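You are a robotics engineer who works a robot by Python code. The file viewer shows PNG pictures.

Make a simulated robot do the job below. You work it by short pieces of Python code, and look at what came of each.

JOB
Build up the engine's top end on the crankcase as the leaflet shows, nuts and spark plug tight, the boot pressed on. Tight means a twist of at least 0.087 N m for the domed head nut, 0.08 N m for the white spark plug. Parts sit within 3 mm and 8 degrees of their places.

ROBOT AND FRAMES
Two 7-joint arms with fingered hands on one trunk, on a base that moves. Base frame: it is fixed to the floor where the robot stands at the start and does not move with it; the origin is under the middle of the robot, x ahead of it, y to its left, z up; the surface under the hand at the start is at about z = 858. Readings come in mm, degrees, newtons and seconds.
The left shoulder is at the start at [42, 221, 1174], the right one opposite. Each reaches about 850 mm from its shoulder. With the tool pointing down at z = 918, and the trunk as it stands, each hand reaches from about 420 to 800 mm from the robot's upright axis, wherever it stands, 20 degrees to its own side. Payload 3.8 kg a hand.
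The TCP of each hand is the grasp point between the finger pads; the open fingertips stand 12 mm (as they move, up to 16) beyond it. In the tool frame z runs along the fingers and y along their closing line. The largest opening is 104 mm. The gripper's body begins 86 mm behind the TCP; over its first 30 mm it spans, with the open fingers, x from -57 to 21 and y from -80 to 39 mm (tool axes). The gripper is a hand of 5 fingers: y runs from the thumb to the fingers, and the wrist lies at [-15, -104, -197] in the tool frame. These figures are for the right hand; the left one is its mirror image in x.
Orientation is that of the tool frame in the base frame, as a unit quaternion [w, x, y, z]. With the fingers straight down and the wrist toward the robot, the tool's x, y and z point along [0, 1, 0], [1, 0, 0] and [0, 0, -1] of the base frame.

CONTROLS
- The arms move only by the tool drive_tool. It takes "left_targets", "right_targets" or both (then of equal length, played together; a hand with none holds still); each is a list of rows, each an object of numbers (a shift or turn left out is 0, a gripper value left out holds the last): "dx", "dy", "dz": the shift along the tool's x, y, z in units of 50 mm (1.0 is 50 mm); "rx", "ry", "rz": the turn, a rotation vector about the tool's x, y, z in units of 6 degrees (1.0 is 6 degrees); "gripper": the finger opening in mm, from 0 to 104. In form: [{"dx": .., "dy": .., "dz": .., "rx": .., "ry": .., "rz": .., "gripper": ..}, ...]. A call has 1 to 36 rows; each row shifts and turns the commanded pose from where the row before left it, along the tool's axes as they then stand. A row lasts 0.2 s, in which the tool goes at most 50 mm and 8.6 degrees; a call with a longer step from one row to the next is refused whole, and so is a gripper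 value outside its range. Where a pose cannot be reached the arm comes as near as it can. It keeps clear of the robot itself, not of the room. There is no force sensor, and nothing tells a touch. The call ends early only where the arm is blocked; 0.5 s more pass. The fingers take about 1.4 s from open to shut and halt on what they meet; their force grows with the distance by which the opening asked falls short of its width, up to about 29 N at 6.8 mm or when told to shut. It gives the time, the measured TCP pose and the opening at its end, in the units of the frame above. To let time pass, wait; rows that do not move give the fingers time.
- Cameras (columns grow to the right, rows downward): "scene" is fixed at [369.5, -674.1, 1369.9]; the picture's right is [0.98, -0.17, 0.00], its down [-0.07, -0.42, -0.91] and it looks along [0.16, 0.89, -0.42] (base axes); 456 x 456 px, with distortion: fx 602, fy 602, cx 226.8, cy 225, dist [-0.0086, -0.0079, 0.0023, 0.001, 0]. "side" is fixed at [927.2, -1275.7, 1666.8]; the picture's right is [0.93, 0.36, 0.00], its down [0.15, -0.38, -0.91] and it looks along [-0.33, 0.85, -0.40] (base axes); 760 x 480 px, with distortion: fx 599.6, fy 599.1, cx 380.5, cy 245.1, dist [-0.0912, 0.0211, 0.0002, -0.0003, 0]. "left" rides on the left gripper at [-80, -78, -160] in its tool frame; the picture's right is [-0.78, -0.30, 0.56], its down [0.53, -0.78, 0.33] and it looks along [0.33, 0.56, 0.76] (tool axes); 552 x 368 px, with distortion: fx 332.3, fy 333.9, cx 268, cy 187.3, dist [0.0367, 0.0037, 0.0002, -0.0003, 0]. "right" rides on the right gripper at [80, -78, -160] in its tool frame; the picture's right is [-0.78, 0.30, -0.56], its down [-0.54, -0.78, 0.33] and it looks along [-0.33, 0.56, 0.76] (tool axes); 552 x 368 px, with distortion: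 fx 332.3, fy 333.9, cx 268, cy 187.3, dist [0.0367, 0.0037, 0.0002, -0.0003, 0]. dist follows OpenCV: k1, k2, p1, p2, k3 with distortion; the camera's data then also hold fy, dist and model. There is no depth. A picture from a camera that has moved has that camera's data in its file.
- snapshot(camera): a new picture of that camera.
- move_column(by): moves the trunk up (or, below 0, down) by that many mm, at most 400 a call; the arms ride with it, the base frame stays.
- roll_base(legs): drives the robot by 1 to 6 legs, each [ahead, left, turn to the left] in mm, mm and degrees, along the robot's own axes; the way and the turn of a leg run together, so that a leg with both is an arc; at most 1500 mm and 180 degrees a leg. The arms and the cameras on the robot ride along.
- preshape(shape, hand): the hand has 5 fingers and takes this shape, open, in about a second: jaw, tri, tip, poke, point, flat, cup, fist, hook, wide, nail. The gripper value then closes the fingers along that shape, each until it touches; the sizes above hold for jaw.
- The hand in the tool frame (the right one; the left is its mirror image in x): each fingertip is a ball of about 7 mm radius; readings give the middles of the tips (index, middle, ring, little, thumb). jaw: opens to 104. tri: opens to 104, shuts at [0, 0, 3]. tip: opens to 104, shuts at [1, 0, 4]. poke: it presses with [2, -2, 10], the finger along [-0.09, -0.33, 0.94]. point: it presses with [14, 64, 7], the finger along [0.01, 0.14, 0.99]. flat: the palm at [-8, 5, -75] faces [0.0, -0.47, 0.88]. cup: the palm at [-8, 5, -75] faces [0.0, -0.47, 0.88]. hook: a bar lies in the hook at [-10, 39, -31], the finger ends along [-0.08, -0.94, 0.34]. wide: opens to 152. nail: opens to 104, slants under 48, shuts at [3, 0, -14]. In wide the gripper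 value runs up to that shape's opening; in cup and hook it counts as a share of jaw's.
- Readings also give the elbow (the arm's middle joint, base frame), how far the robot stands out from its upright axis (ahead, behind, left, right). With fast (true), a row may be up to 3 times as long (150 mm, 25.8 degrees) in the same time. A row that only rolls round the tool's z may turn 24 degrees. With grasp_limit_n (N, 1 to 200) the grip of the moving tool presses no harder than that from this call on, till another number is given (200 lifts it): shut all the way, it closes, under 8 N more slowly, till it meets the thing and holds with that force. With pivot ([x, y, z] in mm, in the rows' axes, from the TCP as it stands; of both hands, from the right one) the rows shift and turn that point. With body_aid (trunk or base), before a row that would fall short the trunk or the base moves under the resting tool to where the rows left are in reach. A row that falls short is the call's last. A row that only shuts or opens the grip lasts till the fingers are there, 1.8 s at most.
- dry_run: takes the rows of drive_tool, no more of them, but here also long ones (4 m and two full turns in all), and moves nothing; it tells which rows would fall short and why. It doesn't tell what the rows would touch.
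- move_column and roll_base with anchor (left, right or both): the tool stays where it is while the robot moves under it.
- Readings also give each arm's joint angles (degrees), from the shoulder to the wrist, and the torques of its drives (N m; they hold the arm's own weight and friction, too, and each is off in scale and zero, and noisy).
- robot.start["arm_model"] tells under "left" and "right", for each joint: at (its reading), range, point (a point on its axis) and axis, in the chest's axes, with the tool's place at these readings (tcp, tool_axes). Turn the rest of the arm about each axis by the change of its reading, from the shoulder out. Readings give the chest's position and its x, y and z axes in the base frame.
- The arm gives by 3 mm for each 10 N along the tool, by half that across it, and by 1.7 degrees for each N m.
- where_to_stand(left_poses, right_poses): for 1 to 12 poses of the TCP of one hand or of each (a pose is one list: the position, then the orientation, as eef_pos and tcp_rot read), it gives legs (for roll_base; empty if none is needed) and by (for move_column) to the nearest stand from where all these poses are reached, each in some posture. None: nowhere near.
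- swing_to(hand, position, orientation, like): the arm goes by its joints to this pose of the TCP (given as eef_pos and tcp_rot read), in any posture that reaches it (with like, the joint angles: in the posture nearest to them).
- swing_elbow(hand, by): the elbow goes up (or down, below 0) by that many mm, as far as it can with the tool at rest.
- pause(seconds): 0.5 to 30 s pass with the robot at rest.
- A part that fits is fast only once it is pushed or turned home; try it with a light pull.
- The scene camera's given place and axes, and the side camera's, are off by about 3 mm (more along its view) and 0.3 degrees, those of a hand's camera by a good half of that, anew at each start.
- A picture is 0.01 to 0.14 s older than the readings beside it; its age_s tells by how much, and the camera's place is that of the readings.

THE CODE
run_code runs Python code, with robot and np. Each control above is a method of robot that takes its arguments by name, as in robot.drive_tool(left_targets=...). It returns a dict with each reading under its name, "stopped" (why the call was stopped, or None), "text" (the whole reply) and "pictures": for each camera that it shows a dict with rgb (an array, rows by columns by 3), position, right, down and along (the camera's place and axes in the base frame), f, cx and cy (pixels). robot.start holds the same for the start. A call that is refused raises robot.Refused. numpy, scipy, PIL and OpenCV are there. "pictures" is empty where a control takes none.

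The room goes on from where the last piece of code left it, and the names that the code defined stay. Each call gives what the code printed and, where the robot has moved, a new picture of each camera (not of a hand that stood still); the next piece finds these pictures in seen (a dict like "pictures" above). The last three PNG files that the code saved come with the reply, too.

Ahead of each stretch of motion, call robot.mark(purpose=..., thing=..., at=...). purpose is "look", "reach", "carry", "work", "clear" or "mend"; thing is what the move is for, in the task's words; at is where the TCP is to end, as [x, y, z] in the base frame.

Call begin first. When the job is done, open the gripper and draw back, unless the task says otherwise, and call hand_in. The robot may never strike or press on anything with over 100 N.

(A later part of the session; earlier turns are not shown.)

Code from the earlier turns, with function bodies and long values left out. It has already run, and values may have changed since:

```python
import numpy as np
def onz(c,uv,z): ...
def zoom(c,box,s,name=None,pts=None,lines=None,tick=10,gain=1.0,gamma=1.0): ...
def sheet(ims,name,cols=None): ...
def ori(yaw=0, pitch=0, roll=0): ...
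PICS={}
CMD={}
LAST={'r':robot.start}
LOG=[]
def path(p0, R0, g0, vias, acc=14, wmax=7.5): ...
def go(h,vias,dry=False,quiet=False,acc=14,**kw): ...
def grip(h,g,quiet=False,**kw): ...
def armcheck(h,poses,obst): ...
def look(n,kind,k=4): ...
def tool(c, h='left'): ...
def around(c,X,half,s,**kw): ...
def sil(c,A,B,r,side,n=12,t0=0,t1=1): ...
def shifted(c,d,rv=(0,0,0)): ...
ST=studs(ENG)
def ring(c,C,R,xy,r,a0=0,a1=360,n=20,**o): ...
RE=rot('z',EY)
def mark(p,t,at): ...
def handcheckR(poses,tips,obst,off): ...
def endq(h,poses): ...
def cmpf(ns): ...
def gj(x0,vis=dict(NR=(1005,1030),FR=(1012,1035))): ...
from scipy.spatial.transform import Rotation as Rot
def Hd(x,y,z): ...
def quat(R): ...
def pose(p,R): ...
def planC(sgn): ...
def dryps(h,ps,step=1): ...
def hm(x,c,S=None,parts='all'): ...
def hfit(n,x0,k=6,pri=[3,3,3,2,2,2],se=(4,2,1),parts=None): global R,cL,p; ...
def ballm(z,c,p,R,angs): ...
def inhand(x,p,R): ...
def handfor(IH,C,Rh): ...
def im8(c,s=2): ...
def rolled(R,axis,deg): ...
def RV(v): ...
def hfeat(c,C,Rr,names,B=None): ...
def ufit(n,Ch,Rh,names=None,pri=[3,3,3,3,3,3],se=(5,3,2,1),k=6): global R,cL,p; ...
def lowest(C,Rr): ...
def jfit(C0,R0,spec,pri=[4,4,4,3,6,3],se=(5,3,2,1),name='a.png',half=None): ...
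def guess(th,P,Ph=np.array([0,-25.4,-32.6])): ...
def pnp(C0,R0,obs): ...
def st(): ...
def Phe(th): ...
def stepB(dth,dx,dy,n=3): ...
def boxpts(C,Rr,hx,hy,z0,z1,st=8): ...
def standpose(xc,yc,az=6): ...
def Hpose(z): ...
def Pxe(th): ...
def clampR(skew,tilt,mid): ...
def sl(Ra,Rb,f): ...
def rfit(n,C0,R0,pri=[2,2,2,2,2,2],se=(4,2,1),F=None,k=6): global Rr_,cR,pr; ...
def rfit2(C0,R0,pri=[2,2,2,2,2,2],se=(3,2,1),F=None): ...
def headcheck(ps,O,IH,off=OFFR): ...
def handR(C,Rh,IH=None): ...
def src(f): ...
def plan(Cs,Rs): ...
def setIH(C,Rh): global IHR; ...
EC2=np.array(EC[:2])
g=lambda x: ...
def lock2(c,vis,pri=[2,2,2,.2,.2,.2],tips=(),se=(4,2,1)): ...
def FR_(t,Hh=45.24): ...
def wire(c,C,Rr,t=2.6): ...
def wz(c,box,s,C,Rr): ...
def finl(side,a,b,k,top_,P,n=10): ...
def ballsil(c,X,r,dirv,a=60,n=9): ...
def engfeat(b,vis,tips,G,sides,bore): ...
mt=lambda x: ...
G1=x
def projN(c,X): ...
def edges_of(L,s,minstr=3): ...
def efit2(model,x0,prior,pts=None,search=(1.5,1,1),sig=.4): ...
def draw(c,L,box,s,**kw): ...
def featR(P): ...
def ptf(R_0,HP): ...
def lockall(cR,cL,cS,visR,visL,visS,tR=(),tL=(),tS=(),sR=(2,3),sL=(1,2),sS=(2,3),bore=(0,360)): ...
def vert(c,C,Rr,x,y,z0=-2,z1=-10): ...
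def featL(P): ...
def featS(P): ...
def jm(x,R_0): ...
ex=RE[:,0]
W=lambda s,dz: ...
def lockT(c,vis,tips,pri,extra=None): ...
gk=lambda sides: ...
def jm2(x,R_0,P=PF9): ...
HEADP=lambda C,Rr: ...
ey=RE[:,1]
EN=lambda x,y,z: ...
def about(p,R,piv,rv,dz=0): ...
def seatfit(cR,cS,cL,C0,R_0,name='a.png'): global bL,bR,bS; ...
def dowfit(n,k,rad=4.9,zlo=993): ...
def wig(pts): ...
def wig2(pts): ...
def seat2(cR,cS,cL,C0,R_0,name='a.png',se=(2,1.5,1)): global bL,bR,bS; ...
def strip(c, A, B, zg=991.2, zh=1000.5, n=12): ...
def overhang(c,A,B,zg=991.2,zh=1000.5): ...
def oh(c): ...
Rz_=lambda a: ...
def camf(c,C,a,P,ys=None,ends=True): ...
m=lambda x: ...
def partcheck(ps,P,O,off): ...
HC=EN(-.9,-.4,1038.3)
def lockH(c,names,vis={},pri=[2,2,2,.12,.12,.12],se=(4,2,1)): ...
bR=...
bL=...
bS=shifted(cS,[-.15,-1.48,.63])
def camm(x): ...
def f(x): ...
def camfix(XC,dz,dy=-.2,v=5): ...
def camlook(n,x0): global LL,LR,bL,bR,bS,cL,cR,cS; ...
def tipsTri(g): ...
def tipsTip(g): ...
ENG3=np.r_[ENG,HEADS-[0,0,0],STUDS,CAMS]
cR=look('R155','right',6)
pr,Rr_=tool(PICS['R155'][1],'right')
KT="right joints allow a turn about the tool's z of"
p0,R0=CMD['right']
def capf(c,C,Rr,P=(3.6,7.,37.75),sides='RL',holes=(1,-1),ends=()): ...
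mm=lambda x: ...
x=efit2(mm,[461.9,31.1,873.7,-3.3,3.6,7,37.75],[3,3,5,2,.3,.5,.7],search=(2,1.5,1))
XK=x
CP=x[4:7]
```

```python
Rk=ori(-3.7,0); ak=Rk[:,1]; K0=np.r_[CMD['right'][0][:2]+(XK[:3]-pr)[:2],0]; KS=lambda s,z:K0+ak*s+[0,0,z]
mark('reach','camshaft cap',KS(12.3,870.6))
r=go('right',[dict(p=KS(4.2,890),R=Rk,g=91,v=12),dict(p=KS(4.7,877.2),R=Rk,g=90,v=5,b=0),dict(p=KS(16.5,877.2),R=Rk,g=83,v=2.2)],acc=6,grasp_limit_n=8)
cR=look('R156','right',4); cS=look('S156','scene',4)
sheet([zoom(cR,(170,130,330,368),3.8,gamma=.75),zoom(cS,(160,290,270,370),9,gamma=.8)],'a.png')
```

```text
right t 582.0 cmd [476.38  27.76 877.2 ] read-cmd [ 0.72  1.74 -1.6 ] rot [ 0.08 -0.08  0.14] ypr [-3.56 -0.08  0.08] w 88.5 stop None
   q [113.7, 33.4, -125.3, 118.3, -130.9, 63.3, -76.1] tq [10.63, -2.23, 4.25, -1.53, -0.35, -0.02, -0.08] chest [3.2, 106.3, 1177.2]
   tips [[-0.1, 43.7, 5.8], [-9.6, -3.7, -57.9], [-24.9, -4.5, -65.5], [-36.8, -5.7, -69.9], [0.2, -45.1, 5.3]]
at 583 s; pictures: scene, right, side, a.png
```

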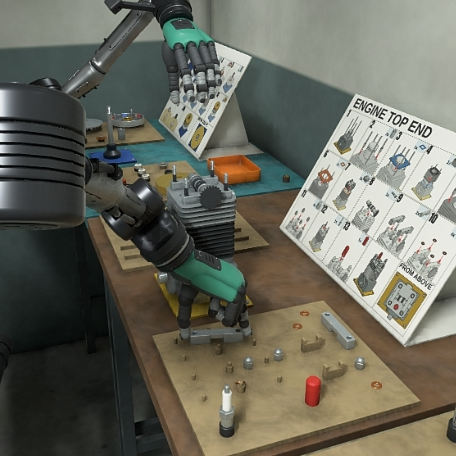

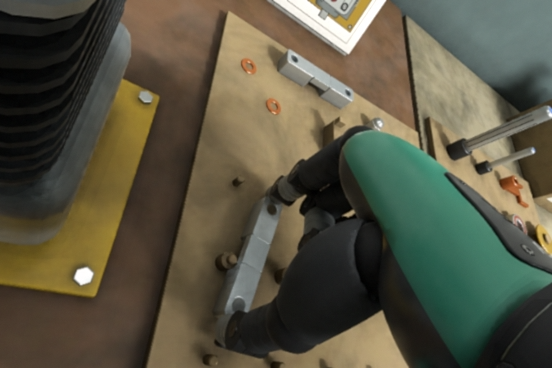

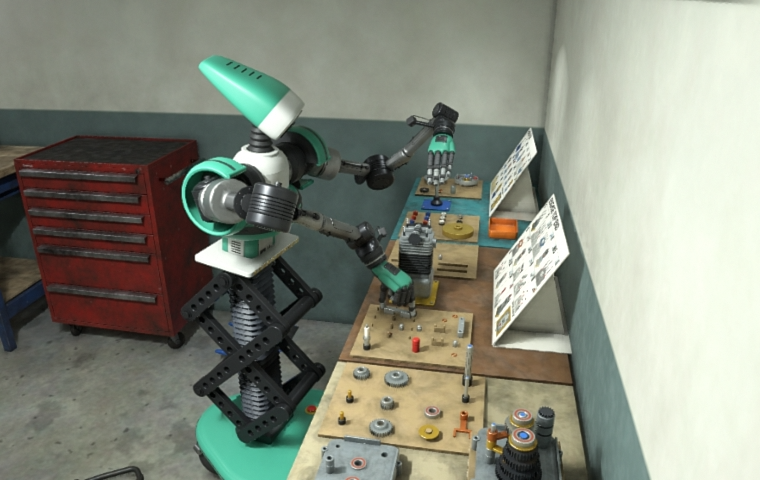

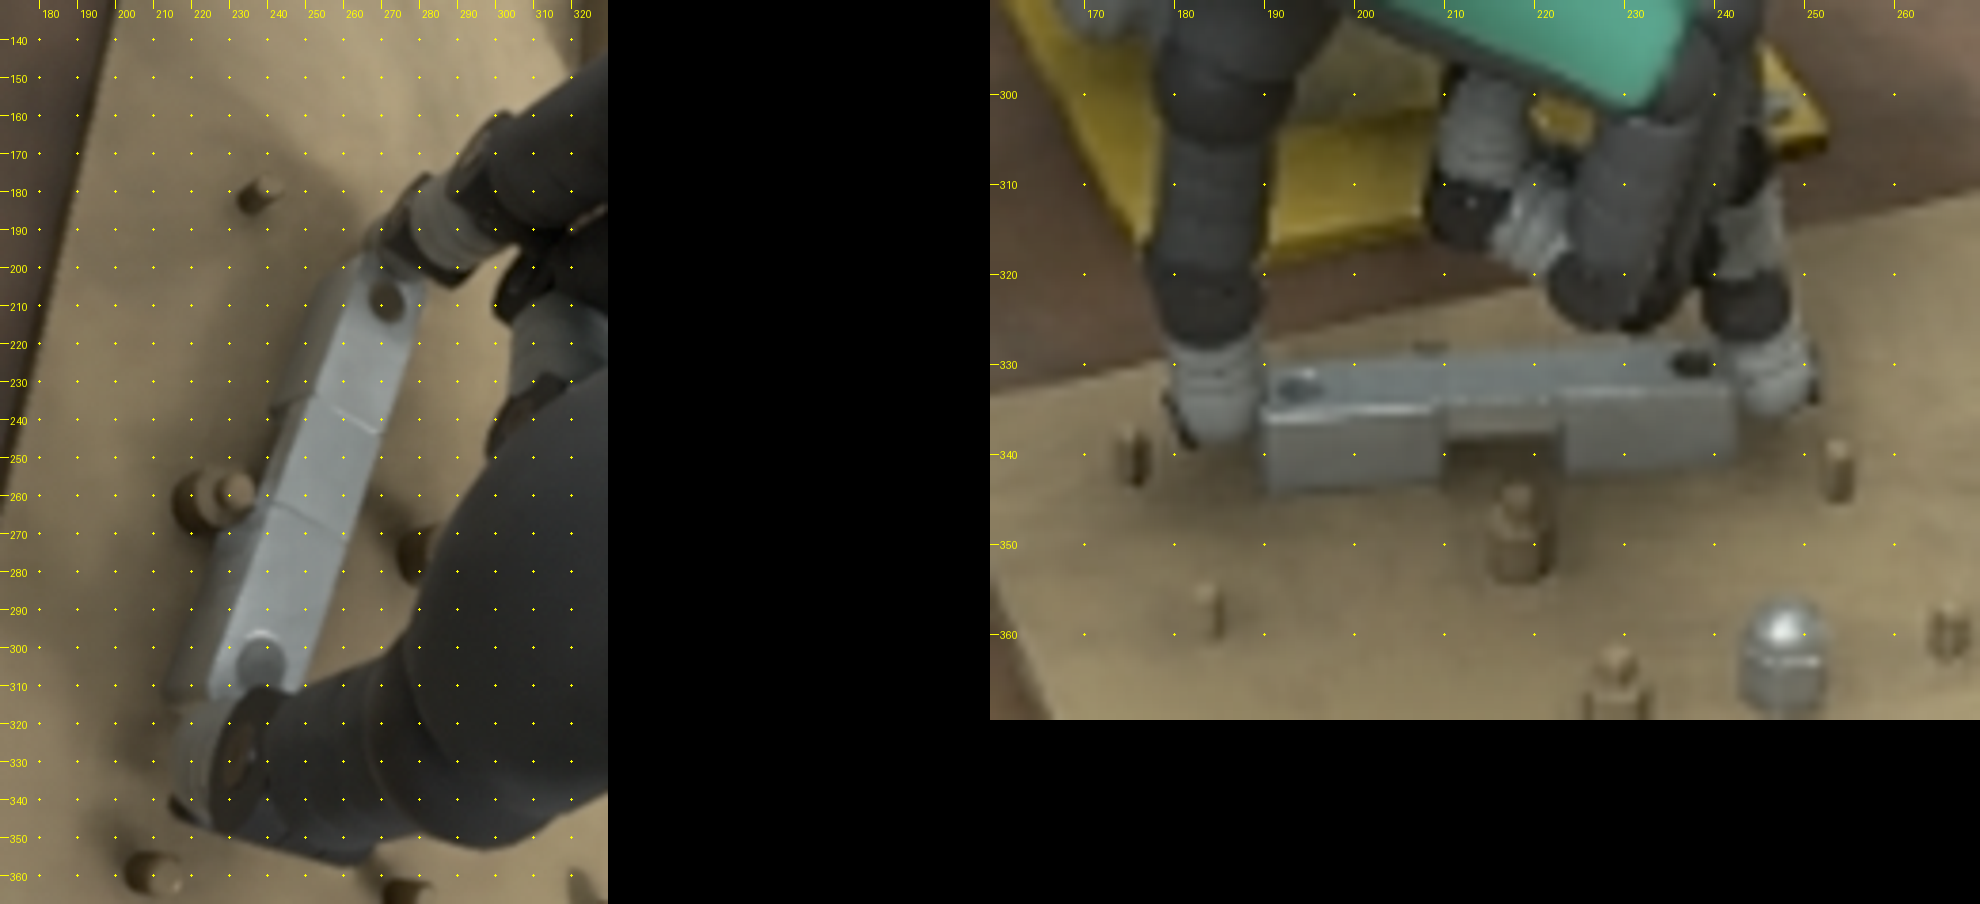

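```python
r=go('right',[dict(p=KS(20.5,877.2),R=Rk,g=92,v=2,b=0),dict(p=KS(21,872.3),R=Rk,g=92,v=2.5,b=0),dict(p=KS(16.5,872.3),R=Rk,g=80,v=1.6)],acc=6,grasp_limit_n=8)
r=grip('right',62)
mark('carry','camshaft cap',KS(16.5,895))
r=go('right',[dict(p=KS(16.5,894)+[0,-2,0],R=Rk,v=5)],acc=3)
cR=look('R157','right',4); cS=look('S157','scene',4)
sheet([zoom(cR,(170,130,330,368),3.8,gamma=.75),zoom(cS,(160,280,270,360),9,gamma=.8)],'a.png')
```

```text
right t 587.1 cmd [476.38  27.76 872.3 ] read-cmd [ 0.92  3.14 -2.  ] rot [ 0.17  0.16 -0.03] ypr [-3.73  0.17  0.16] w 87.3 stop None
   q [113.1, 33.1, -125.4, 118.1, -131.4, 63.3, -75.6] tq [12.45, -1.68, 5.64, -1.49, -0.51, 0.25, -0.12] chest [3.5, 106.4, 1177.1]
   tips [[-0.1, 47.9, 6.3], [-8.5, -4.1, -49.3], [-25.0, -7.1, -57.2], [-36.2, -8.2, -63.1], [0.5, -41.6, 4.3]]
right t 588.4 cmd [476.38  27.76 872.3 ] read-cmd [ 0.92  3.34 -1.9 ] rot [ 0.17  0.16 -0.03] ypr [-3.73  0.17  0.16] w 81.0 stop None
   q [113.1, 33.1, -125.4, 118.1, -131.3, 63.3, -75.7] tq [12.16, -2.2, 4.91, -1.78, -0.57, 0.24, -0.08] chest [3.5, 106.4, 1177.1]
   tips [[0.1, 47.1, 4.9], [-9.1, -3.9, -54.2], [-25.3, -6.8, -61.9], [-35.9, -7.9, -66.8], [0.1, -40.7, 3.7]]
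right t 590.1 cmd [476.38  25.76 894.  ] read-cmd [-0.58  2.74 -1.4 ] rot [0.17 0.16 0.14] ypr [-3.56  0.17  0.16] w 80.0 stop None
   q [115.6, 34.6, -124.2, 119.5, -128.4, 64.1, -77.8] tq [11.75, -2.49, 5.4, -2.08, -0.54, 0.25, -0.06] chest [3.5, 106.4, 1177.1]
   tips [[0.1, 47.1, 4.9], [-8.8, -1.6, -59.0], [-25.1, -4.9, -65.3], [-37.2, -6.2, -70.4], [0.1, -40.7, 3.7]]
at 591 s; pictures: scene, right, side, a.png
```

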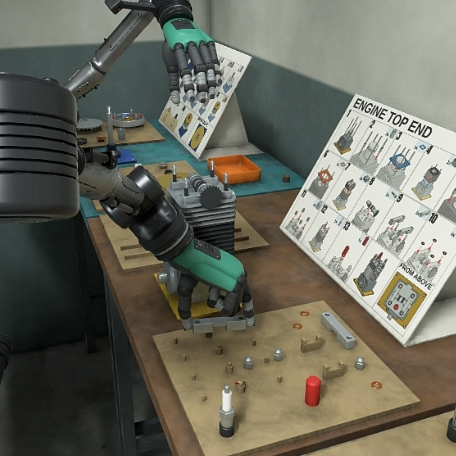

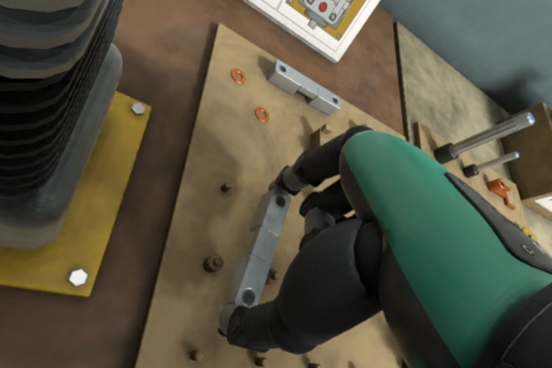

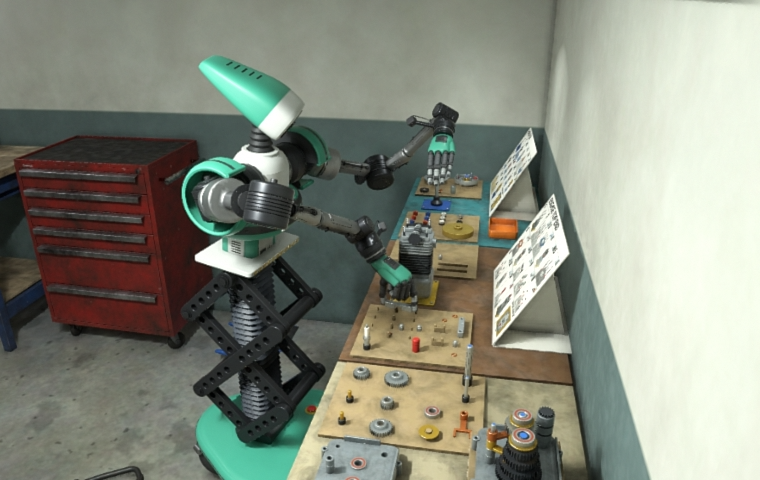

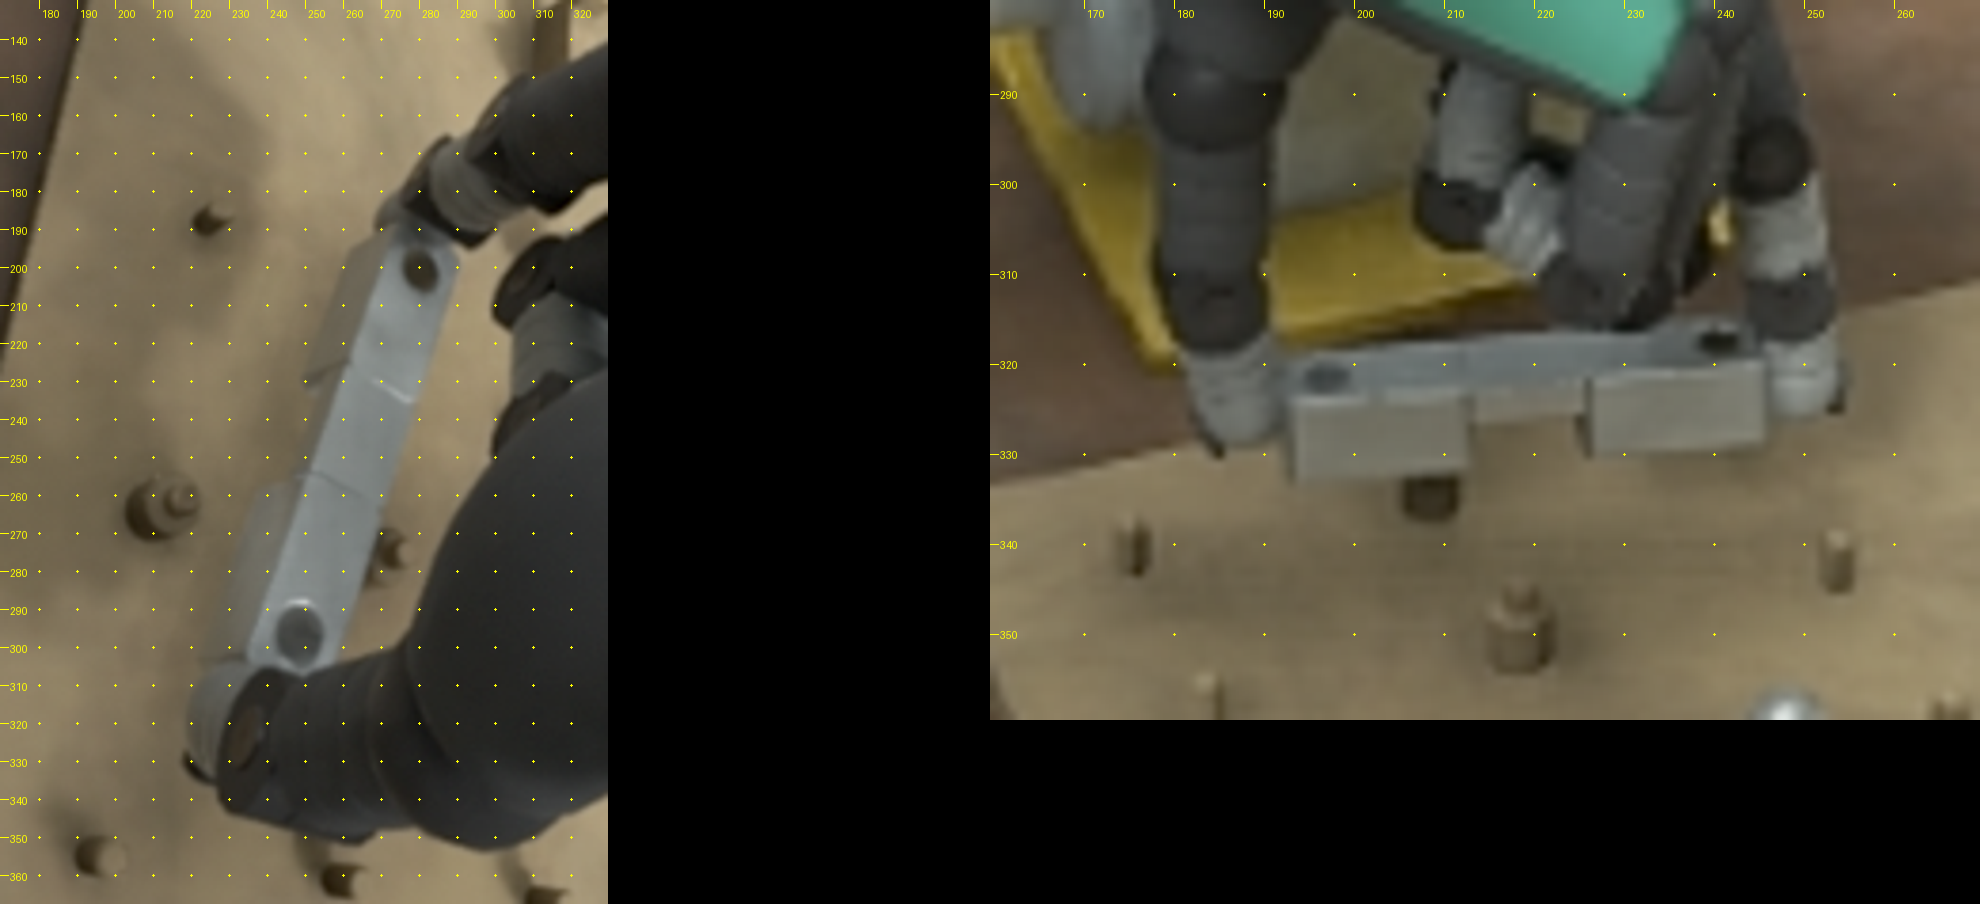

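```python
pr,Rr_=tool(PICS['R157'][1],'right')
def capR(c,C,Rr):
    ln=lambda a,b,z=0,n=8:(c,C+np.linspace([*a,z],[*b,z],n)@Rr.T)
    return capf(c,C,Rr,CP)+[ln((-33,CP[1]),(-12,CP[1]),-15.7),ln((12,CP[1]),(33,CP[1]),-15.7)]
Ck,Rk_=pnp(pr+Rr_@[0,3.2,0],RV([0,0,-3.5]),[(cR,(31.06,0,0),(280.3,201)),(cR,(-31.06,0,0),(248.3,297.5))])
mm=lambda x:capR(cR,x[:3],RV(x[3:6])@Rk_)
x=efit2(mm,[*Ck,0,0,0],[3,3,3,5,3,3],search=(3,2,1)); Ck=x[:3]; Rk_=RV(x[3:6])@Rk_
IHK=(Rr_.T@(Ck-pr),Rr_.T@Rk_); print(IHK, np.degrees(Rot.from_matrix(Rk_).as_rotvec()))
draw(cR,mm(x),(200,170,320,330),6,gamma=.7).save('a.png')
```

```text
pnp res [-0.  0.  0. -0.]
fit [478.9   26.01 893.74  -0.02   0.41  -0.24] sd [0.51 0.64 1.23 0.69 1.01 0.53]
 line res [0.04, -0.25, 0.11, 0.14, -0.14, 0.08, 0.41, -0.21]
(array([-1.55,  3.13, -0.91]), array([[ 0.02,  1.  ,  0.  ],
       [ 1.  , -0.02, -0.01],
       [-0.01,  0.  , -1.  ]])) [-0.07 -0.82 -2.78]
at 591 s; pictures: a.png
```

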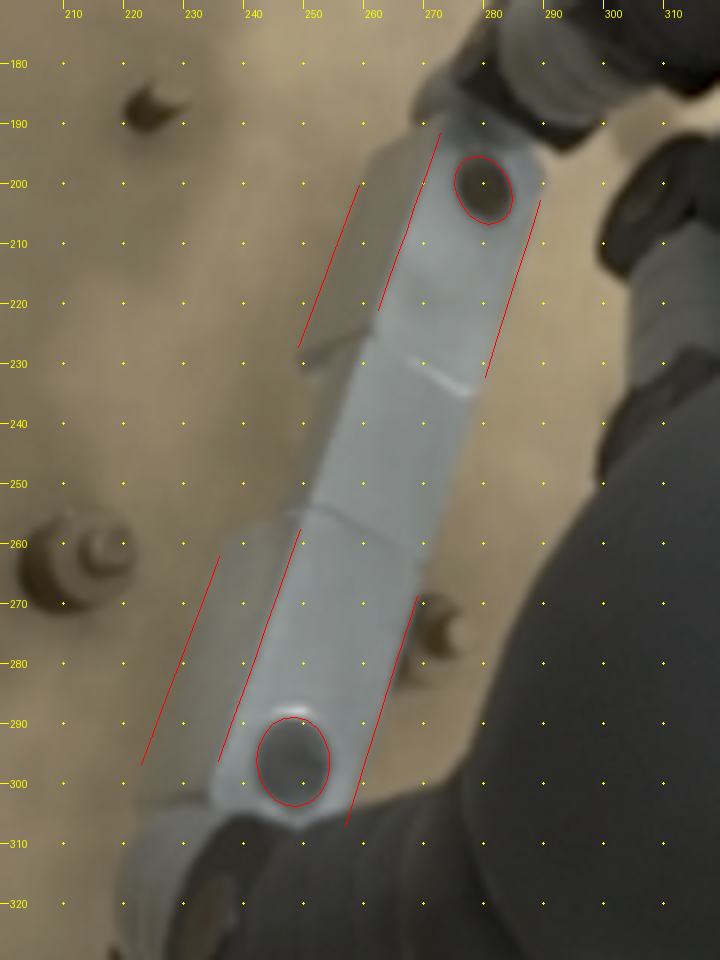

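```python
OFFR=np.array([.8,1.0,-.7])
def handK(C,Rp,IH): Rt=Rp@IH[1].T; return C-Rt@IH[0]-OFFR,Rt
CL_=np.r_[(ST['NL']+ST['FL'])/2,0]; CR_=np.r_[(ST['NR']+ST['FR'])/2,0]
pHv,RHv=handK(CL_+[0,0,1088],RE,IHK)
p0,R0=CMD['right']
v7=[dict(p=[476,30,1000],R=R0,v=26),dict(p=[474,70,1095],R=sl(R0,RHv,.4),v=28),dict(p=pHv+[2,-35,20],R=RHv,v=24),dict(p=pHv,R=RHv,v=10)]
ps=path(p0,R0,62,v7,acc=5); print(len(ps))
CAPP=np.array([[a,b,z] for a in np.linspace(-38,38,12) for b in (-7,7) for z in (0,-15.7)])
tipsC=np.array(LAST['r']['right_fingertips'])
c1=[float(handcheckR([p_],tipsC,ENG3,OFFR)[0]) for p_ in ps]; c2=partcheck(ps,CAPP@IHK[1].T+IHK[0],ENG3,OFFR); print(c1,c2); armcheck('right',ps,ENG3)
assert min(c1)>8 and min(c2)>7
mark('carry','camshaft cap',pHv-[0,0,34])
r=go('right',v7,acc=5)
cR=look('R158','right',6); cS=look('S158','scene',6); cL=look('L158','left',6)
sheet([zoom(cR,(140,160,340,368),4.4,gamma=.7),around(cS,[*EC2,1060],44,10,gamma=.8)],'a.png')
around(cL,[*EC2,1060],70,7,gamma=.7).save('b.png')
```

```text
21
[71.4, 75.6, 75.9, 74.1, 73.8, 74.7, 75.3, 71.5, 67.8, 64.7, 55.6, 44.8, 32.4, 28.8, 32.6, 37.0, 34.6, 27.3, 20.6, 16.0, 14.5] [73, 76, 83, 85, 86, 91, 86, 75, 65, 56, 45, 32, 27, 27, 29, 32, 30, 23, 16, 12, 11]
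{'fore': 102, 'wrist': 75, 'cam': 21, 'upper': 356} q [ 130.   10. -103.   98.  -94.   71.  -99.] e 0.0
right t 596.0 cmd [ 464.3   210.85 1087.84] read-cmd [-0.1   1.55 -1.44] rot [ 0.3   0.24 -0.13] ypr [9.66 1.02 0.49] w 76.7 stop None
   q [128.0, 10.6, -102.5, 98.1, -95.5, 71.2, -99.2] tq [12.28, 0.93, 5.44, -3.99, -0.61, -0.17, -0.05] chest [3.0, 107.0, 1179.5]
   tips [[-1.5, 46.9, 4.4], [-8.8, -1.6, -59.0], [-24.4, -4.6, -65.9], [-37.2, -6.2, -70.4], [0.1, -40.7, 3.7]]
at 599 s; pictures: scene, right, side, a.png, b.png
```

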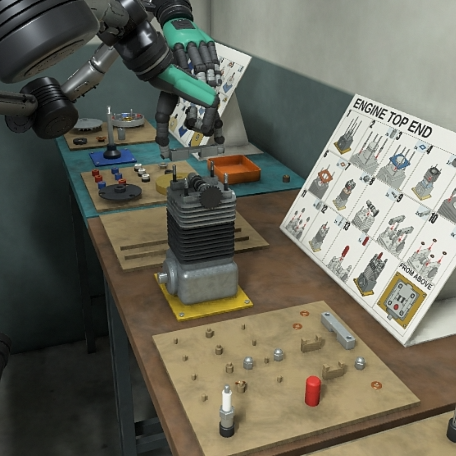

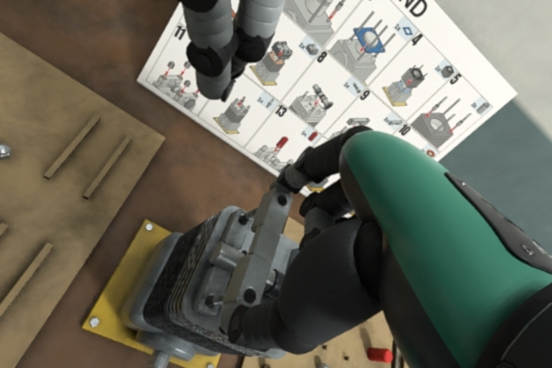

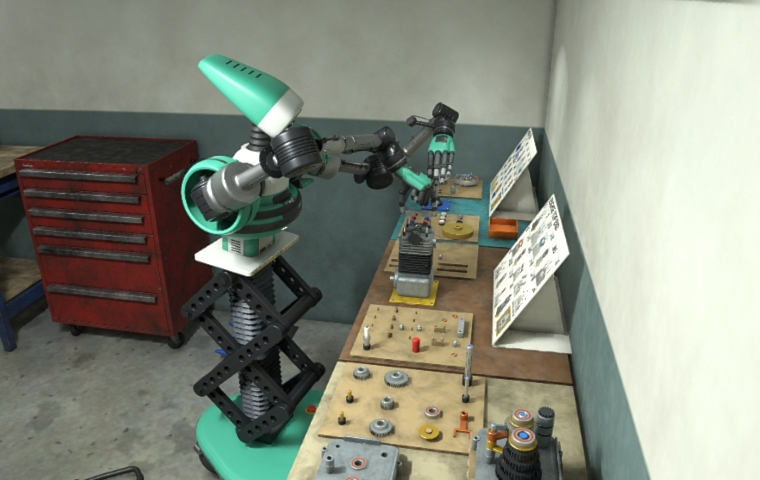

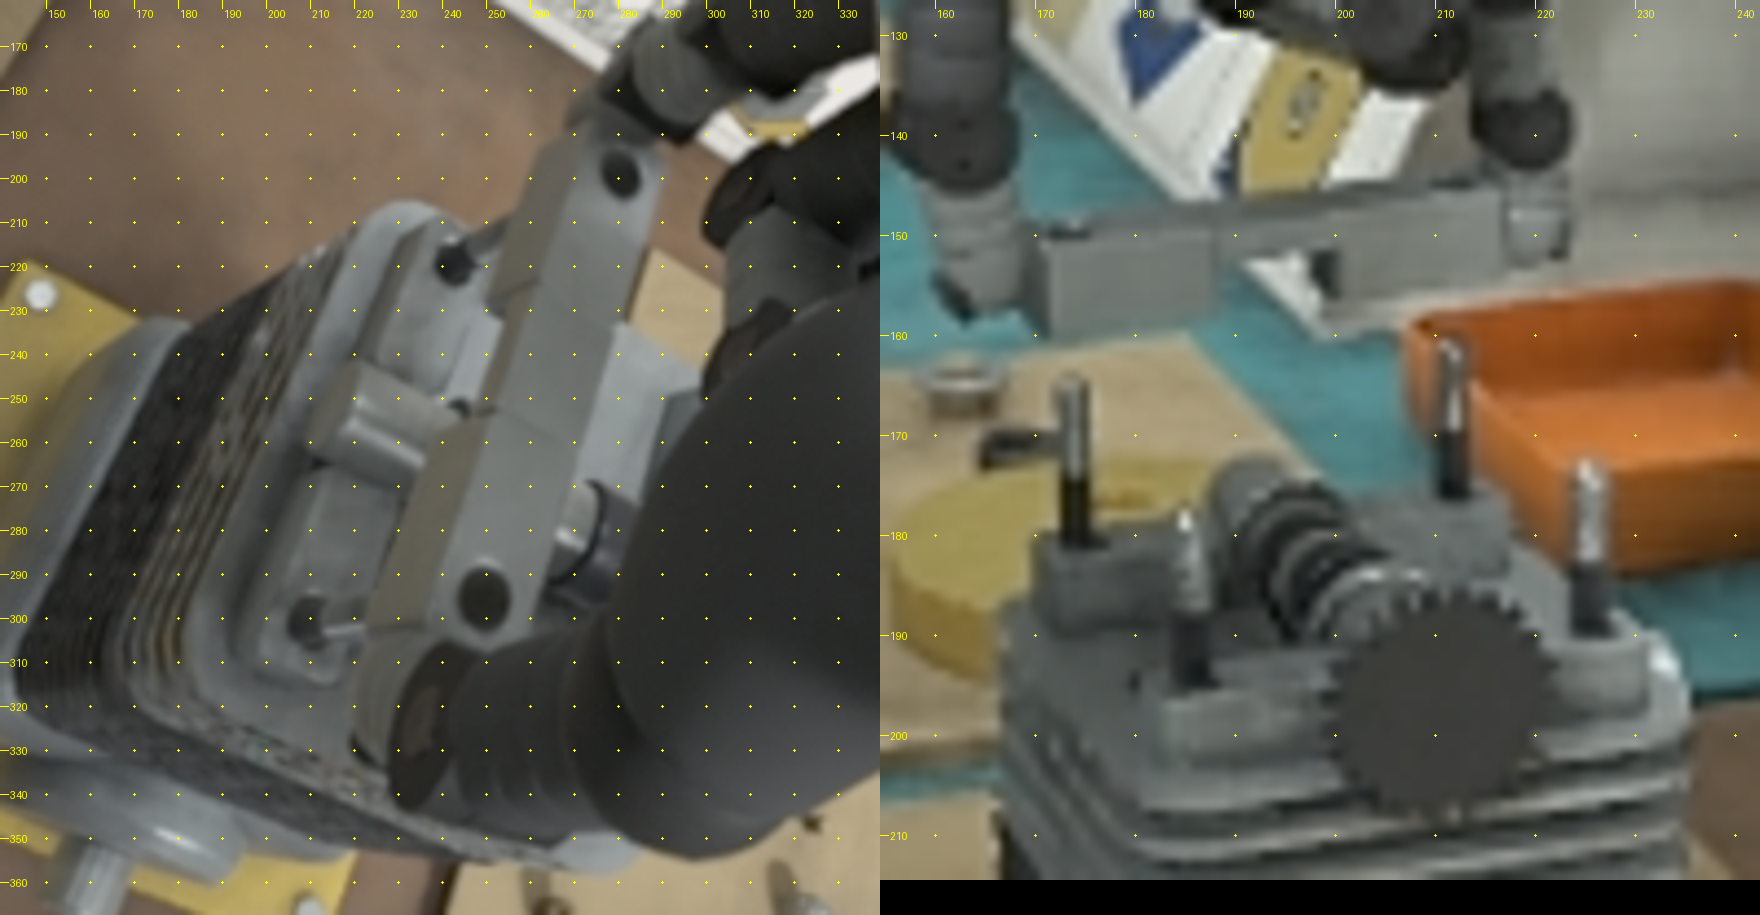

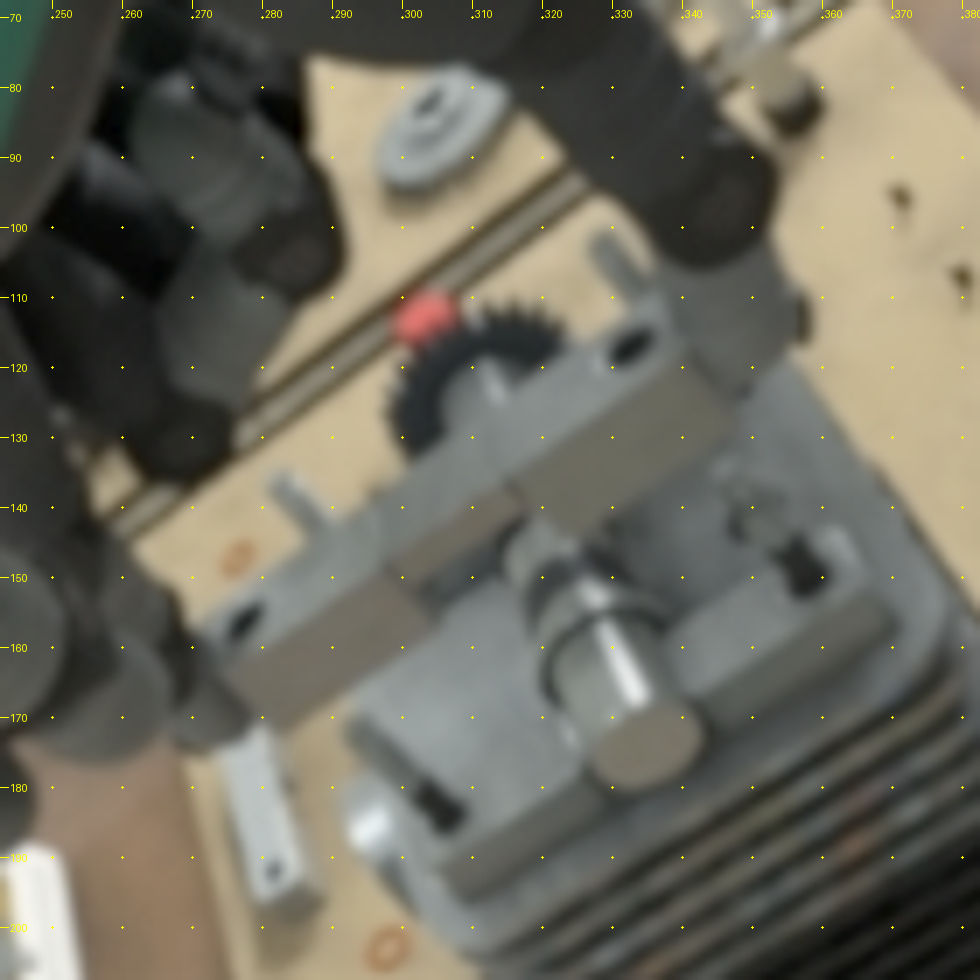

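```python
def lnf(c,C,Rr): return lambda a,b,z=0,n=8:(c,C+np.linspace([*a,z],[*b,z],n)@Rr.T)
def capfit(C0,R_0,visL,tipsL,headR,headL,sceneF=True,se=(3,2,1.5,1),boxR=(180,170,320,340),boxL=(255,90,380,205),visR={}):
    global bR,bL,bS,HC
    bS=shifted(cS,[-.15,-1.48,.63]); hw=CP[1]
    def mm(x):
        global bR,bL
        C=x[:3]; Rr=RV(x[3:6])@R_0; bR=shifted(cR,x[6:9],x[9:12]); bL=shifted(cL,x[12:15],x[15:18]); Hc=HC+ex*x[18]+ey*x[19]
        L=capR(bR,C,Rr); l=lnf(bL,C,Rr); s=lnf(bS,C,Rr)
        L+=capf(bL,C,Rr,CP,sides='L')+[l((-33,hw),(-12,hw),-15.7),l((12,hw),(33,hw),-15.7),l((8,-hw),(26,-hw))]
        if sceneF: L+=[s((-33,-hw),(-12,-hw),-15.7),s((12,-hw),(33,-hw),-15.7),s((-33,hw),(20,hw)),(bS,C+np.linspace([-8.6,-hw,-9],[-8.6,-hw,-14],3)@Rr.T)]
        L+=[(bL,sil(bL,[*ST[k],z0],[*ST[k],z1],2.75,sd,6)) for k,(z0,z1) in visL.items() for sd in(1,-1)]+[ballsil(bL,[*ST[k],G1[5]-3],3,np.array([0,0,1.])) for k in tipsL]
        L+=[(bR,sil(bR,[*ST[k],z0],[*ST[k],z1],2.75,sd,6)) for k,(z0,z1) in visR.items() for sd in(1,-1)]
        return L+hfeat(bR,Hc,RE,headR)+hfeat(bL,Hc,RE,headL)
    x=efit2(mm,[*C0,0,0,0,-1,.3,.3,0,0,.1,1.3,.6,1.5,0,0,0,.6,0],[3,3,3,3,3,3]+[1.5,1.5,1.5,.12,.12,.12]*2+[.6,.6],search=se)
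    C=x[:3]; Rr=RV(x[3:6])@R_0; L=mm(x); print('tilt',np.degrees(Rot.from_matrix(RE.T@Rr).as_rotvec()))
    ks=('NL','FL') if (C-EN(0,0,0))@ey>0 else ('NR','FR')
    for k,s in zip(ks,(-1,1)): print(k,'hole bottom',((C+Rr@[s*31.06,0,-15.7]-[*ST[k],0])@RE).round(2))
    sheet([draw(bR,L,boxR,5.3,gamma=.7),draw(bL,L,boxL,7.8,gamma=.7)],'a.png'); draw(bS,L,(155,135,240,210),10).save('b.png')
    return C,Rr
hL=[((-34,38.3),(-12,38.3),0,6),((12,38.3),(34,38.3),0,6),((-30,45.1),(30,45.1),-14.5,8)]
hR=['tNL','tFL',((-34,38.3),(-12,38.3),-12,6),((12,38.3),(34,38.3),-12,6),((-30,45.1),(30,45.1),-12,8),((-45.1,0),(-45.1,30),-12,6)]
bL0=shifted(cL,[1.3,.6,1.5]); bR0=shifted(cR,[-1,.3,.3]); bS=shifted(cS,[-.15,-1.48,.63])
Ck,Rk_=pnp(CL_+[0,0,1087],RE,[(bR0,(31.06,0,0),(280.7,199.5)),(bR0,(-31.06,0,0),(249.5,295.7)),(bL0,(31.06,0,0),(277.5,156.5)),(bL0,(-31.06,0,0),(332.3,117)),(bS,(-31.06,0,0),(173,149.6)),(bS,(-38,-7,-15.7),(171.3,160.5))])
Ck,Rk_=capfit(Ck,Rk_,dict(NL=(1040,1048),FL=(1040,1060),FR=(1054,1061),NR=(1054,1061)),['FR','NR','FL'],hR,hL)
```

```text
pnp res [ 1.4 -1.3  1.5 -1.3  2.6  0.3  3.3 -0.  -0.2 -0.2 -0.4 -0. ]
fit [ 468.37  210.25 1089.7    14.93    2.38    0.88   -0.52   -0.13    1.62   -0.01   -0.02    0.13   -0.67    1.76    0.84   -0.02    0.02    0.01    0.98   -0.1 ] sd [0.29 0.29 0.19 0.55 0.33 0.3  0.53 0.53 0.62 0.11 0.11 0.11 0.69 0.73 0.69 0.11 0.11 0.09 0.36 0.29]
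 line res [0.19, -0.01, -0.08, 0.13, -0.12, -0.08, 0.29, 0.05, 0.67, 0.51, 0.4, 0.21, -0.43, -0.8, -0.03, -0.0, 0.04, -0.14, -0.38, -0.05, 0.0, 0.15, -0.17, 0.83, -0.05, 0.21, -0.31, -0.5, 0.03, 0.16, -0.28, -0.28, -0.94, -0.42, 0.5, 0.02, -0.05, 0.08, 0.1]
tilt [ 0.29 -1.33  1.31]
NL hole bottom [   0.18   -1.19 1073.28]
FL hole bottom [   0.14    0.22 1074.73]
at 599 s; pictures: a.png, b.png
```

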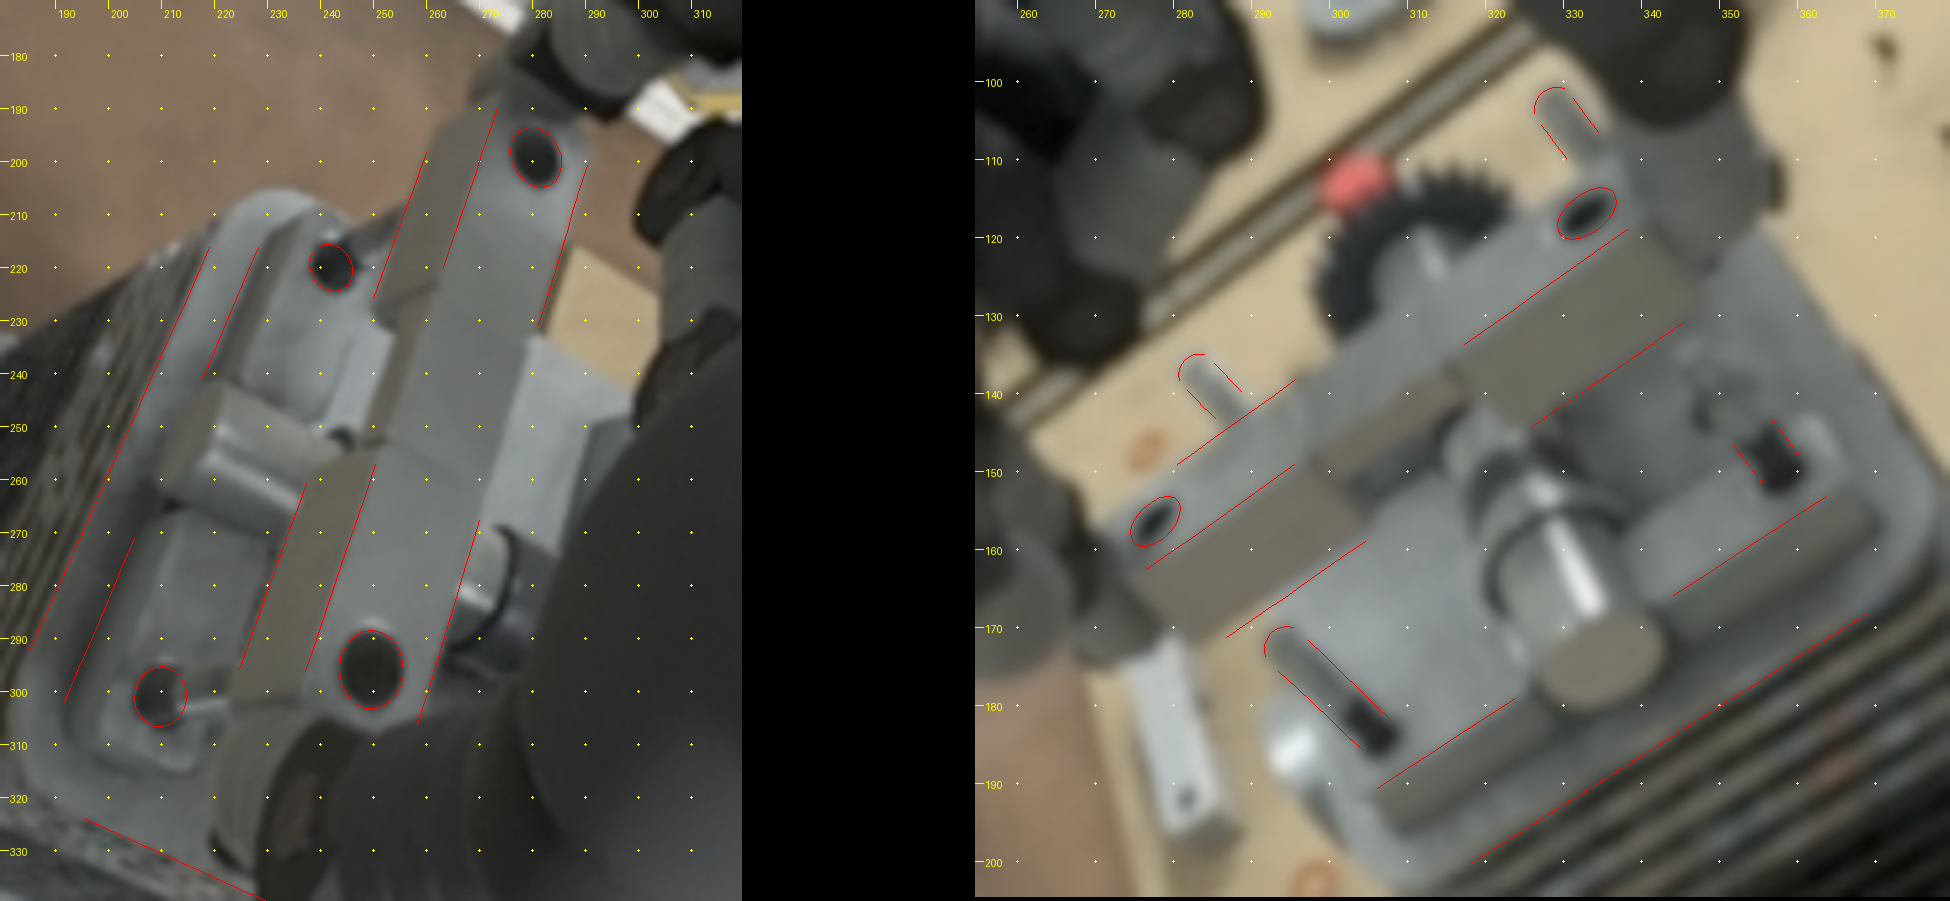

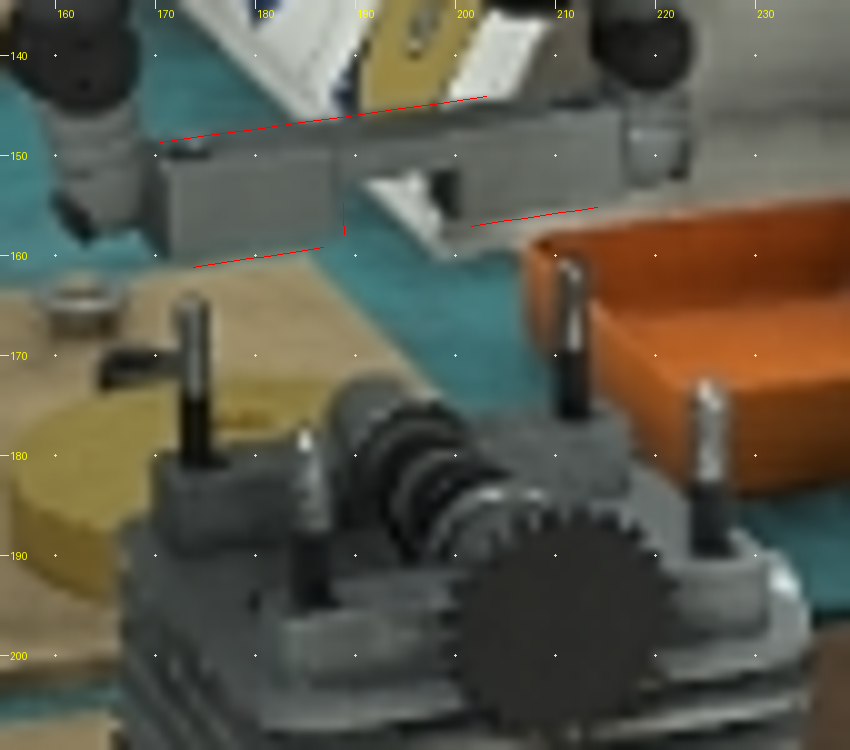

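```python
def fixto(h,C,Rr,tgt,Rt,k=1.):
    p,R=CMD[h]; Q=Rot.from_rotvec(k*Rot.from_matrix(Rt@Rr.T).as_rotvec()).as_matrix(); return tgt+Q@(p-C),Q@R
pn,Rn=fixto('right',Ck,Rk_,CL_+[0,0,1072.5],RE,.85)
r=go('right',[dict(p=pn+[0,0,11],R=Rn,v=2.5,w=.7),dict(p=pn,R=Rn,v=2)],acc=1.5)
cR=look('R159','right',4); cS=look('S159','scene',4); cL=look('L159','left',4)
sheet([zoom(cR,(180,170,320,340),5.3,gamma=.7),zoom(cL,(255,90,380,205),7.8,gamma=.7)],'a.png'); zoom(cS,(155,135,240,210),10).save('b.png')
```

```text
right t 602.9 cmd [ 464.37  211.51 1070.71] read-cmd [ 1.73  1.79 -0.21] rot [ 0.28 -0.13  0.09] ypr [8.76 1.78 0.14] w 75.6 stop None
   q [126.9, 9.4, -103.7, 97.8, -96.4, 71.2, -97.6] tq [11.79, 0.79, 5.12, -4.54, -0.7, -0.2, -0.03] chest [3.0, 107.1, 1179.5]
   tips [[-0.1, 47.5, 5.2], [-8.8, -1.6, -59.0], [-24.4, -4.6, -65.9], [-37.2, -6.2, -70.4], [0.2, -38.8, 2.8]]
at 605 s; pictures: scene, right, side, a.png, b.png
```

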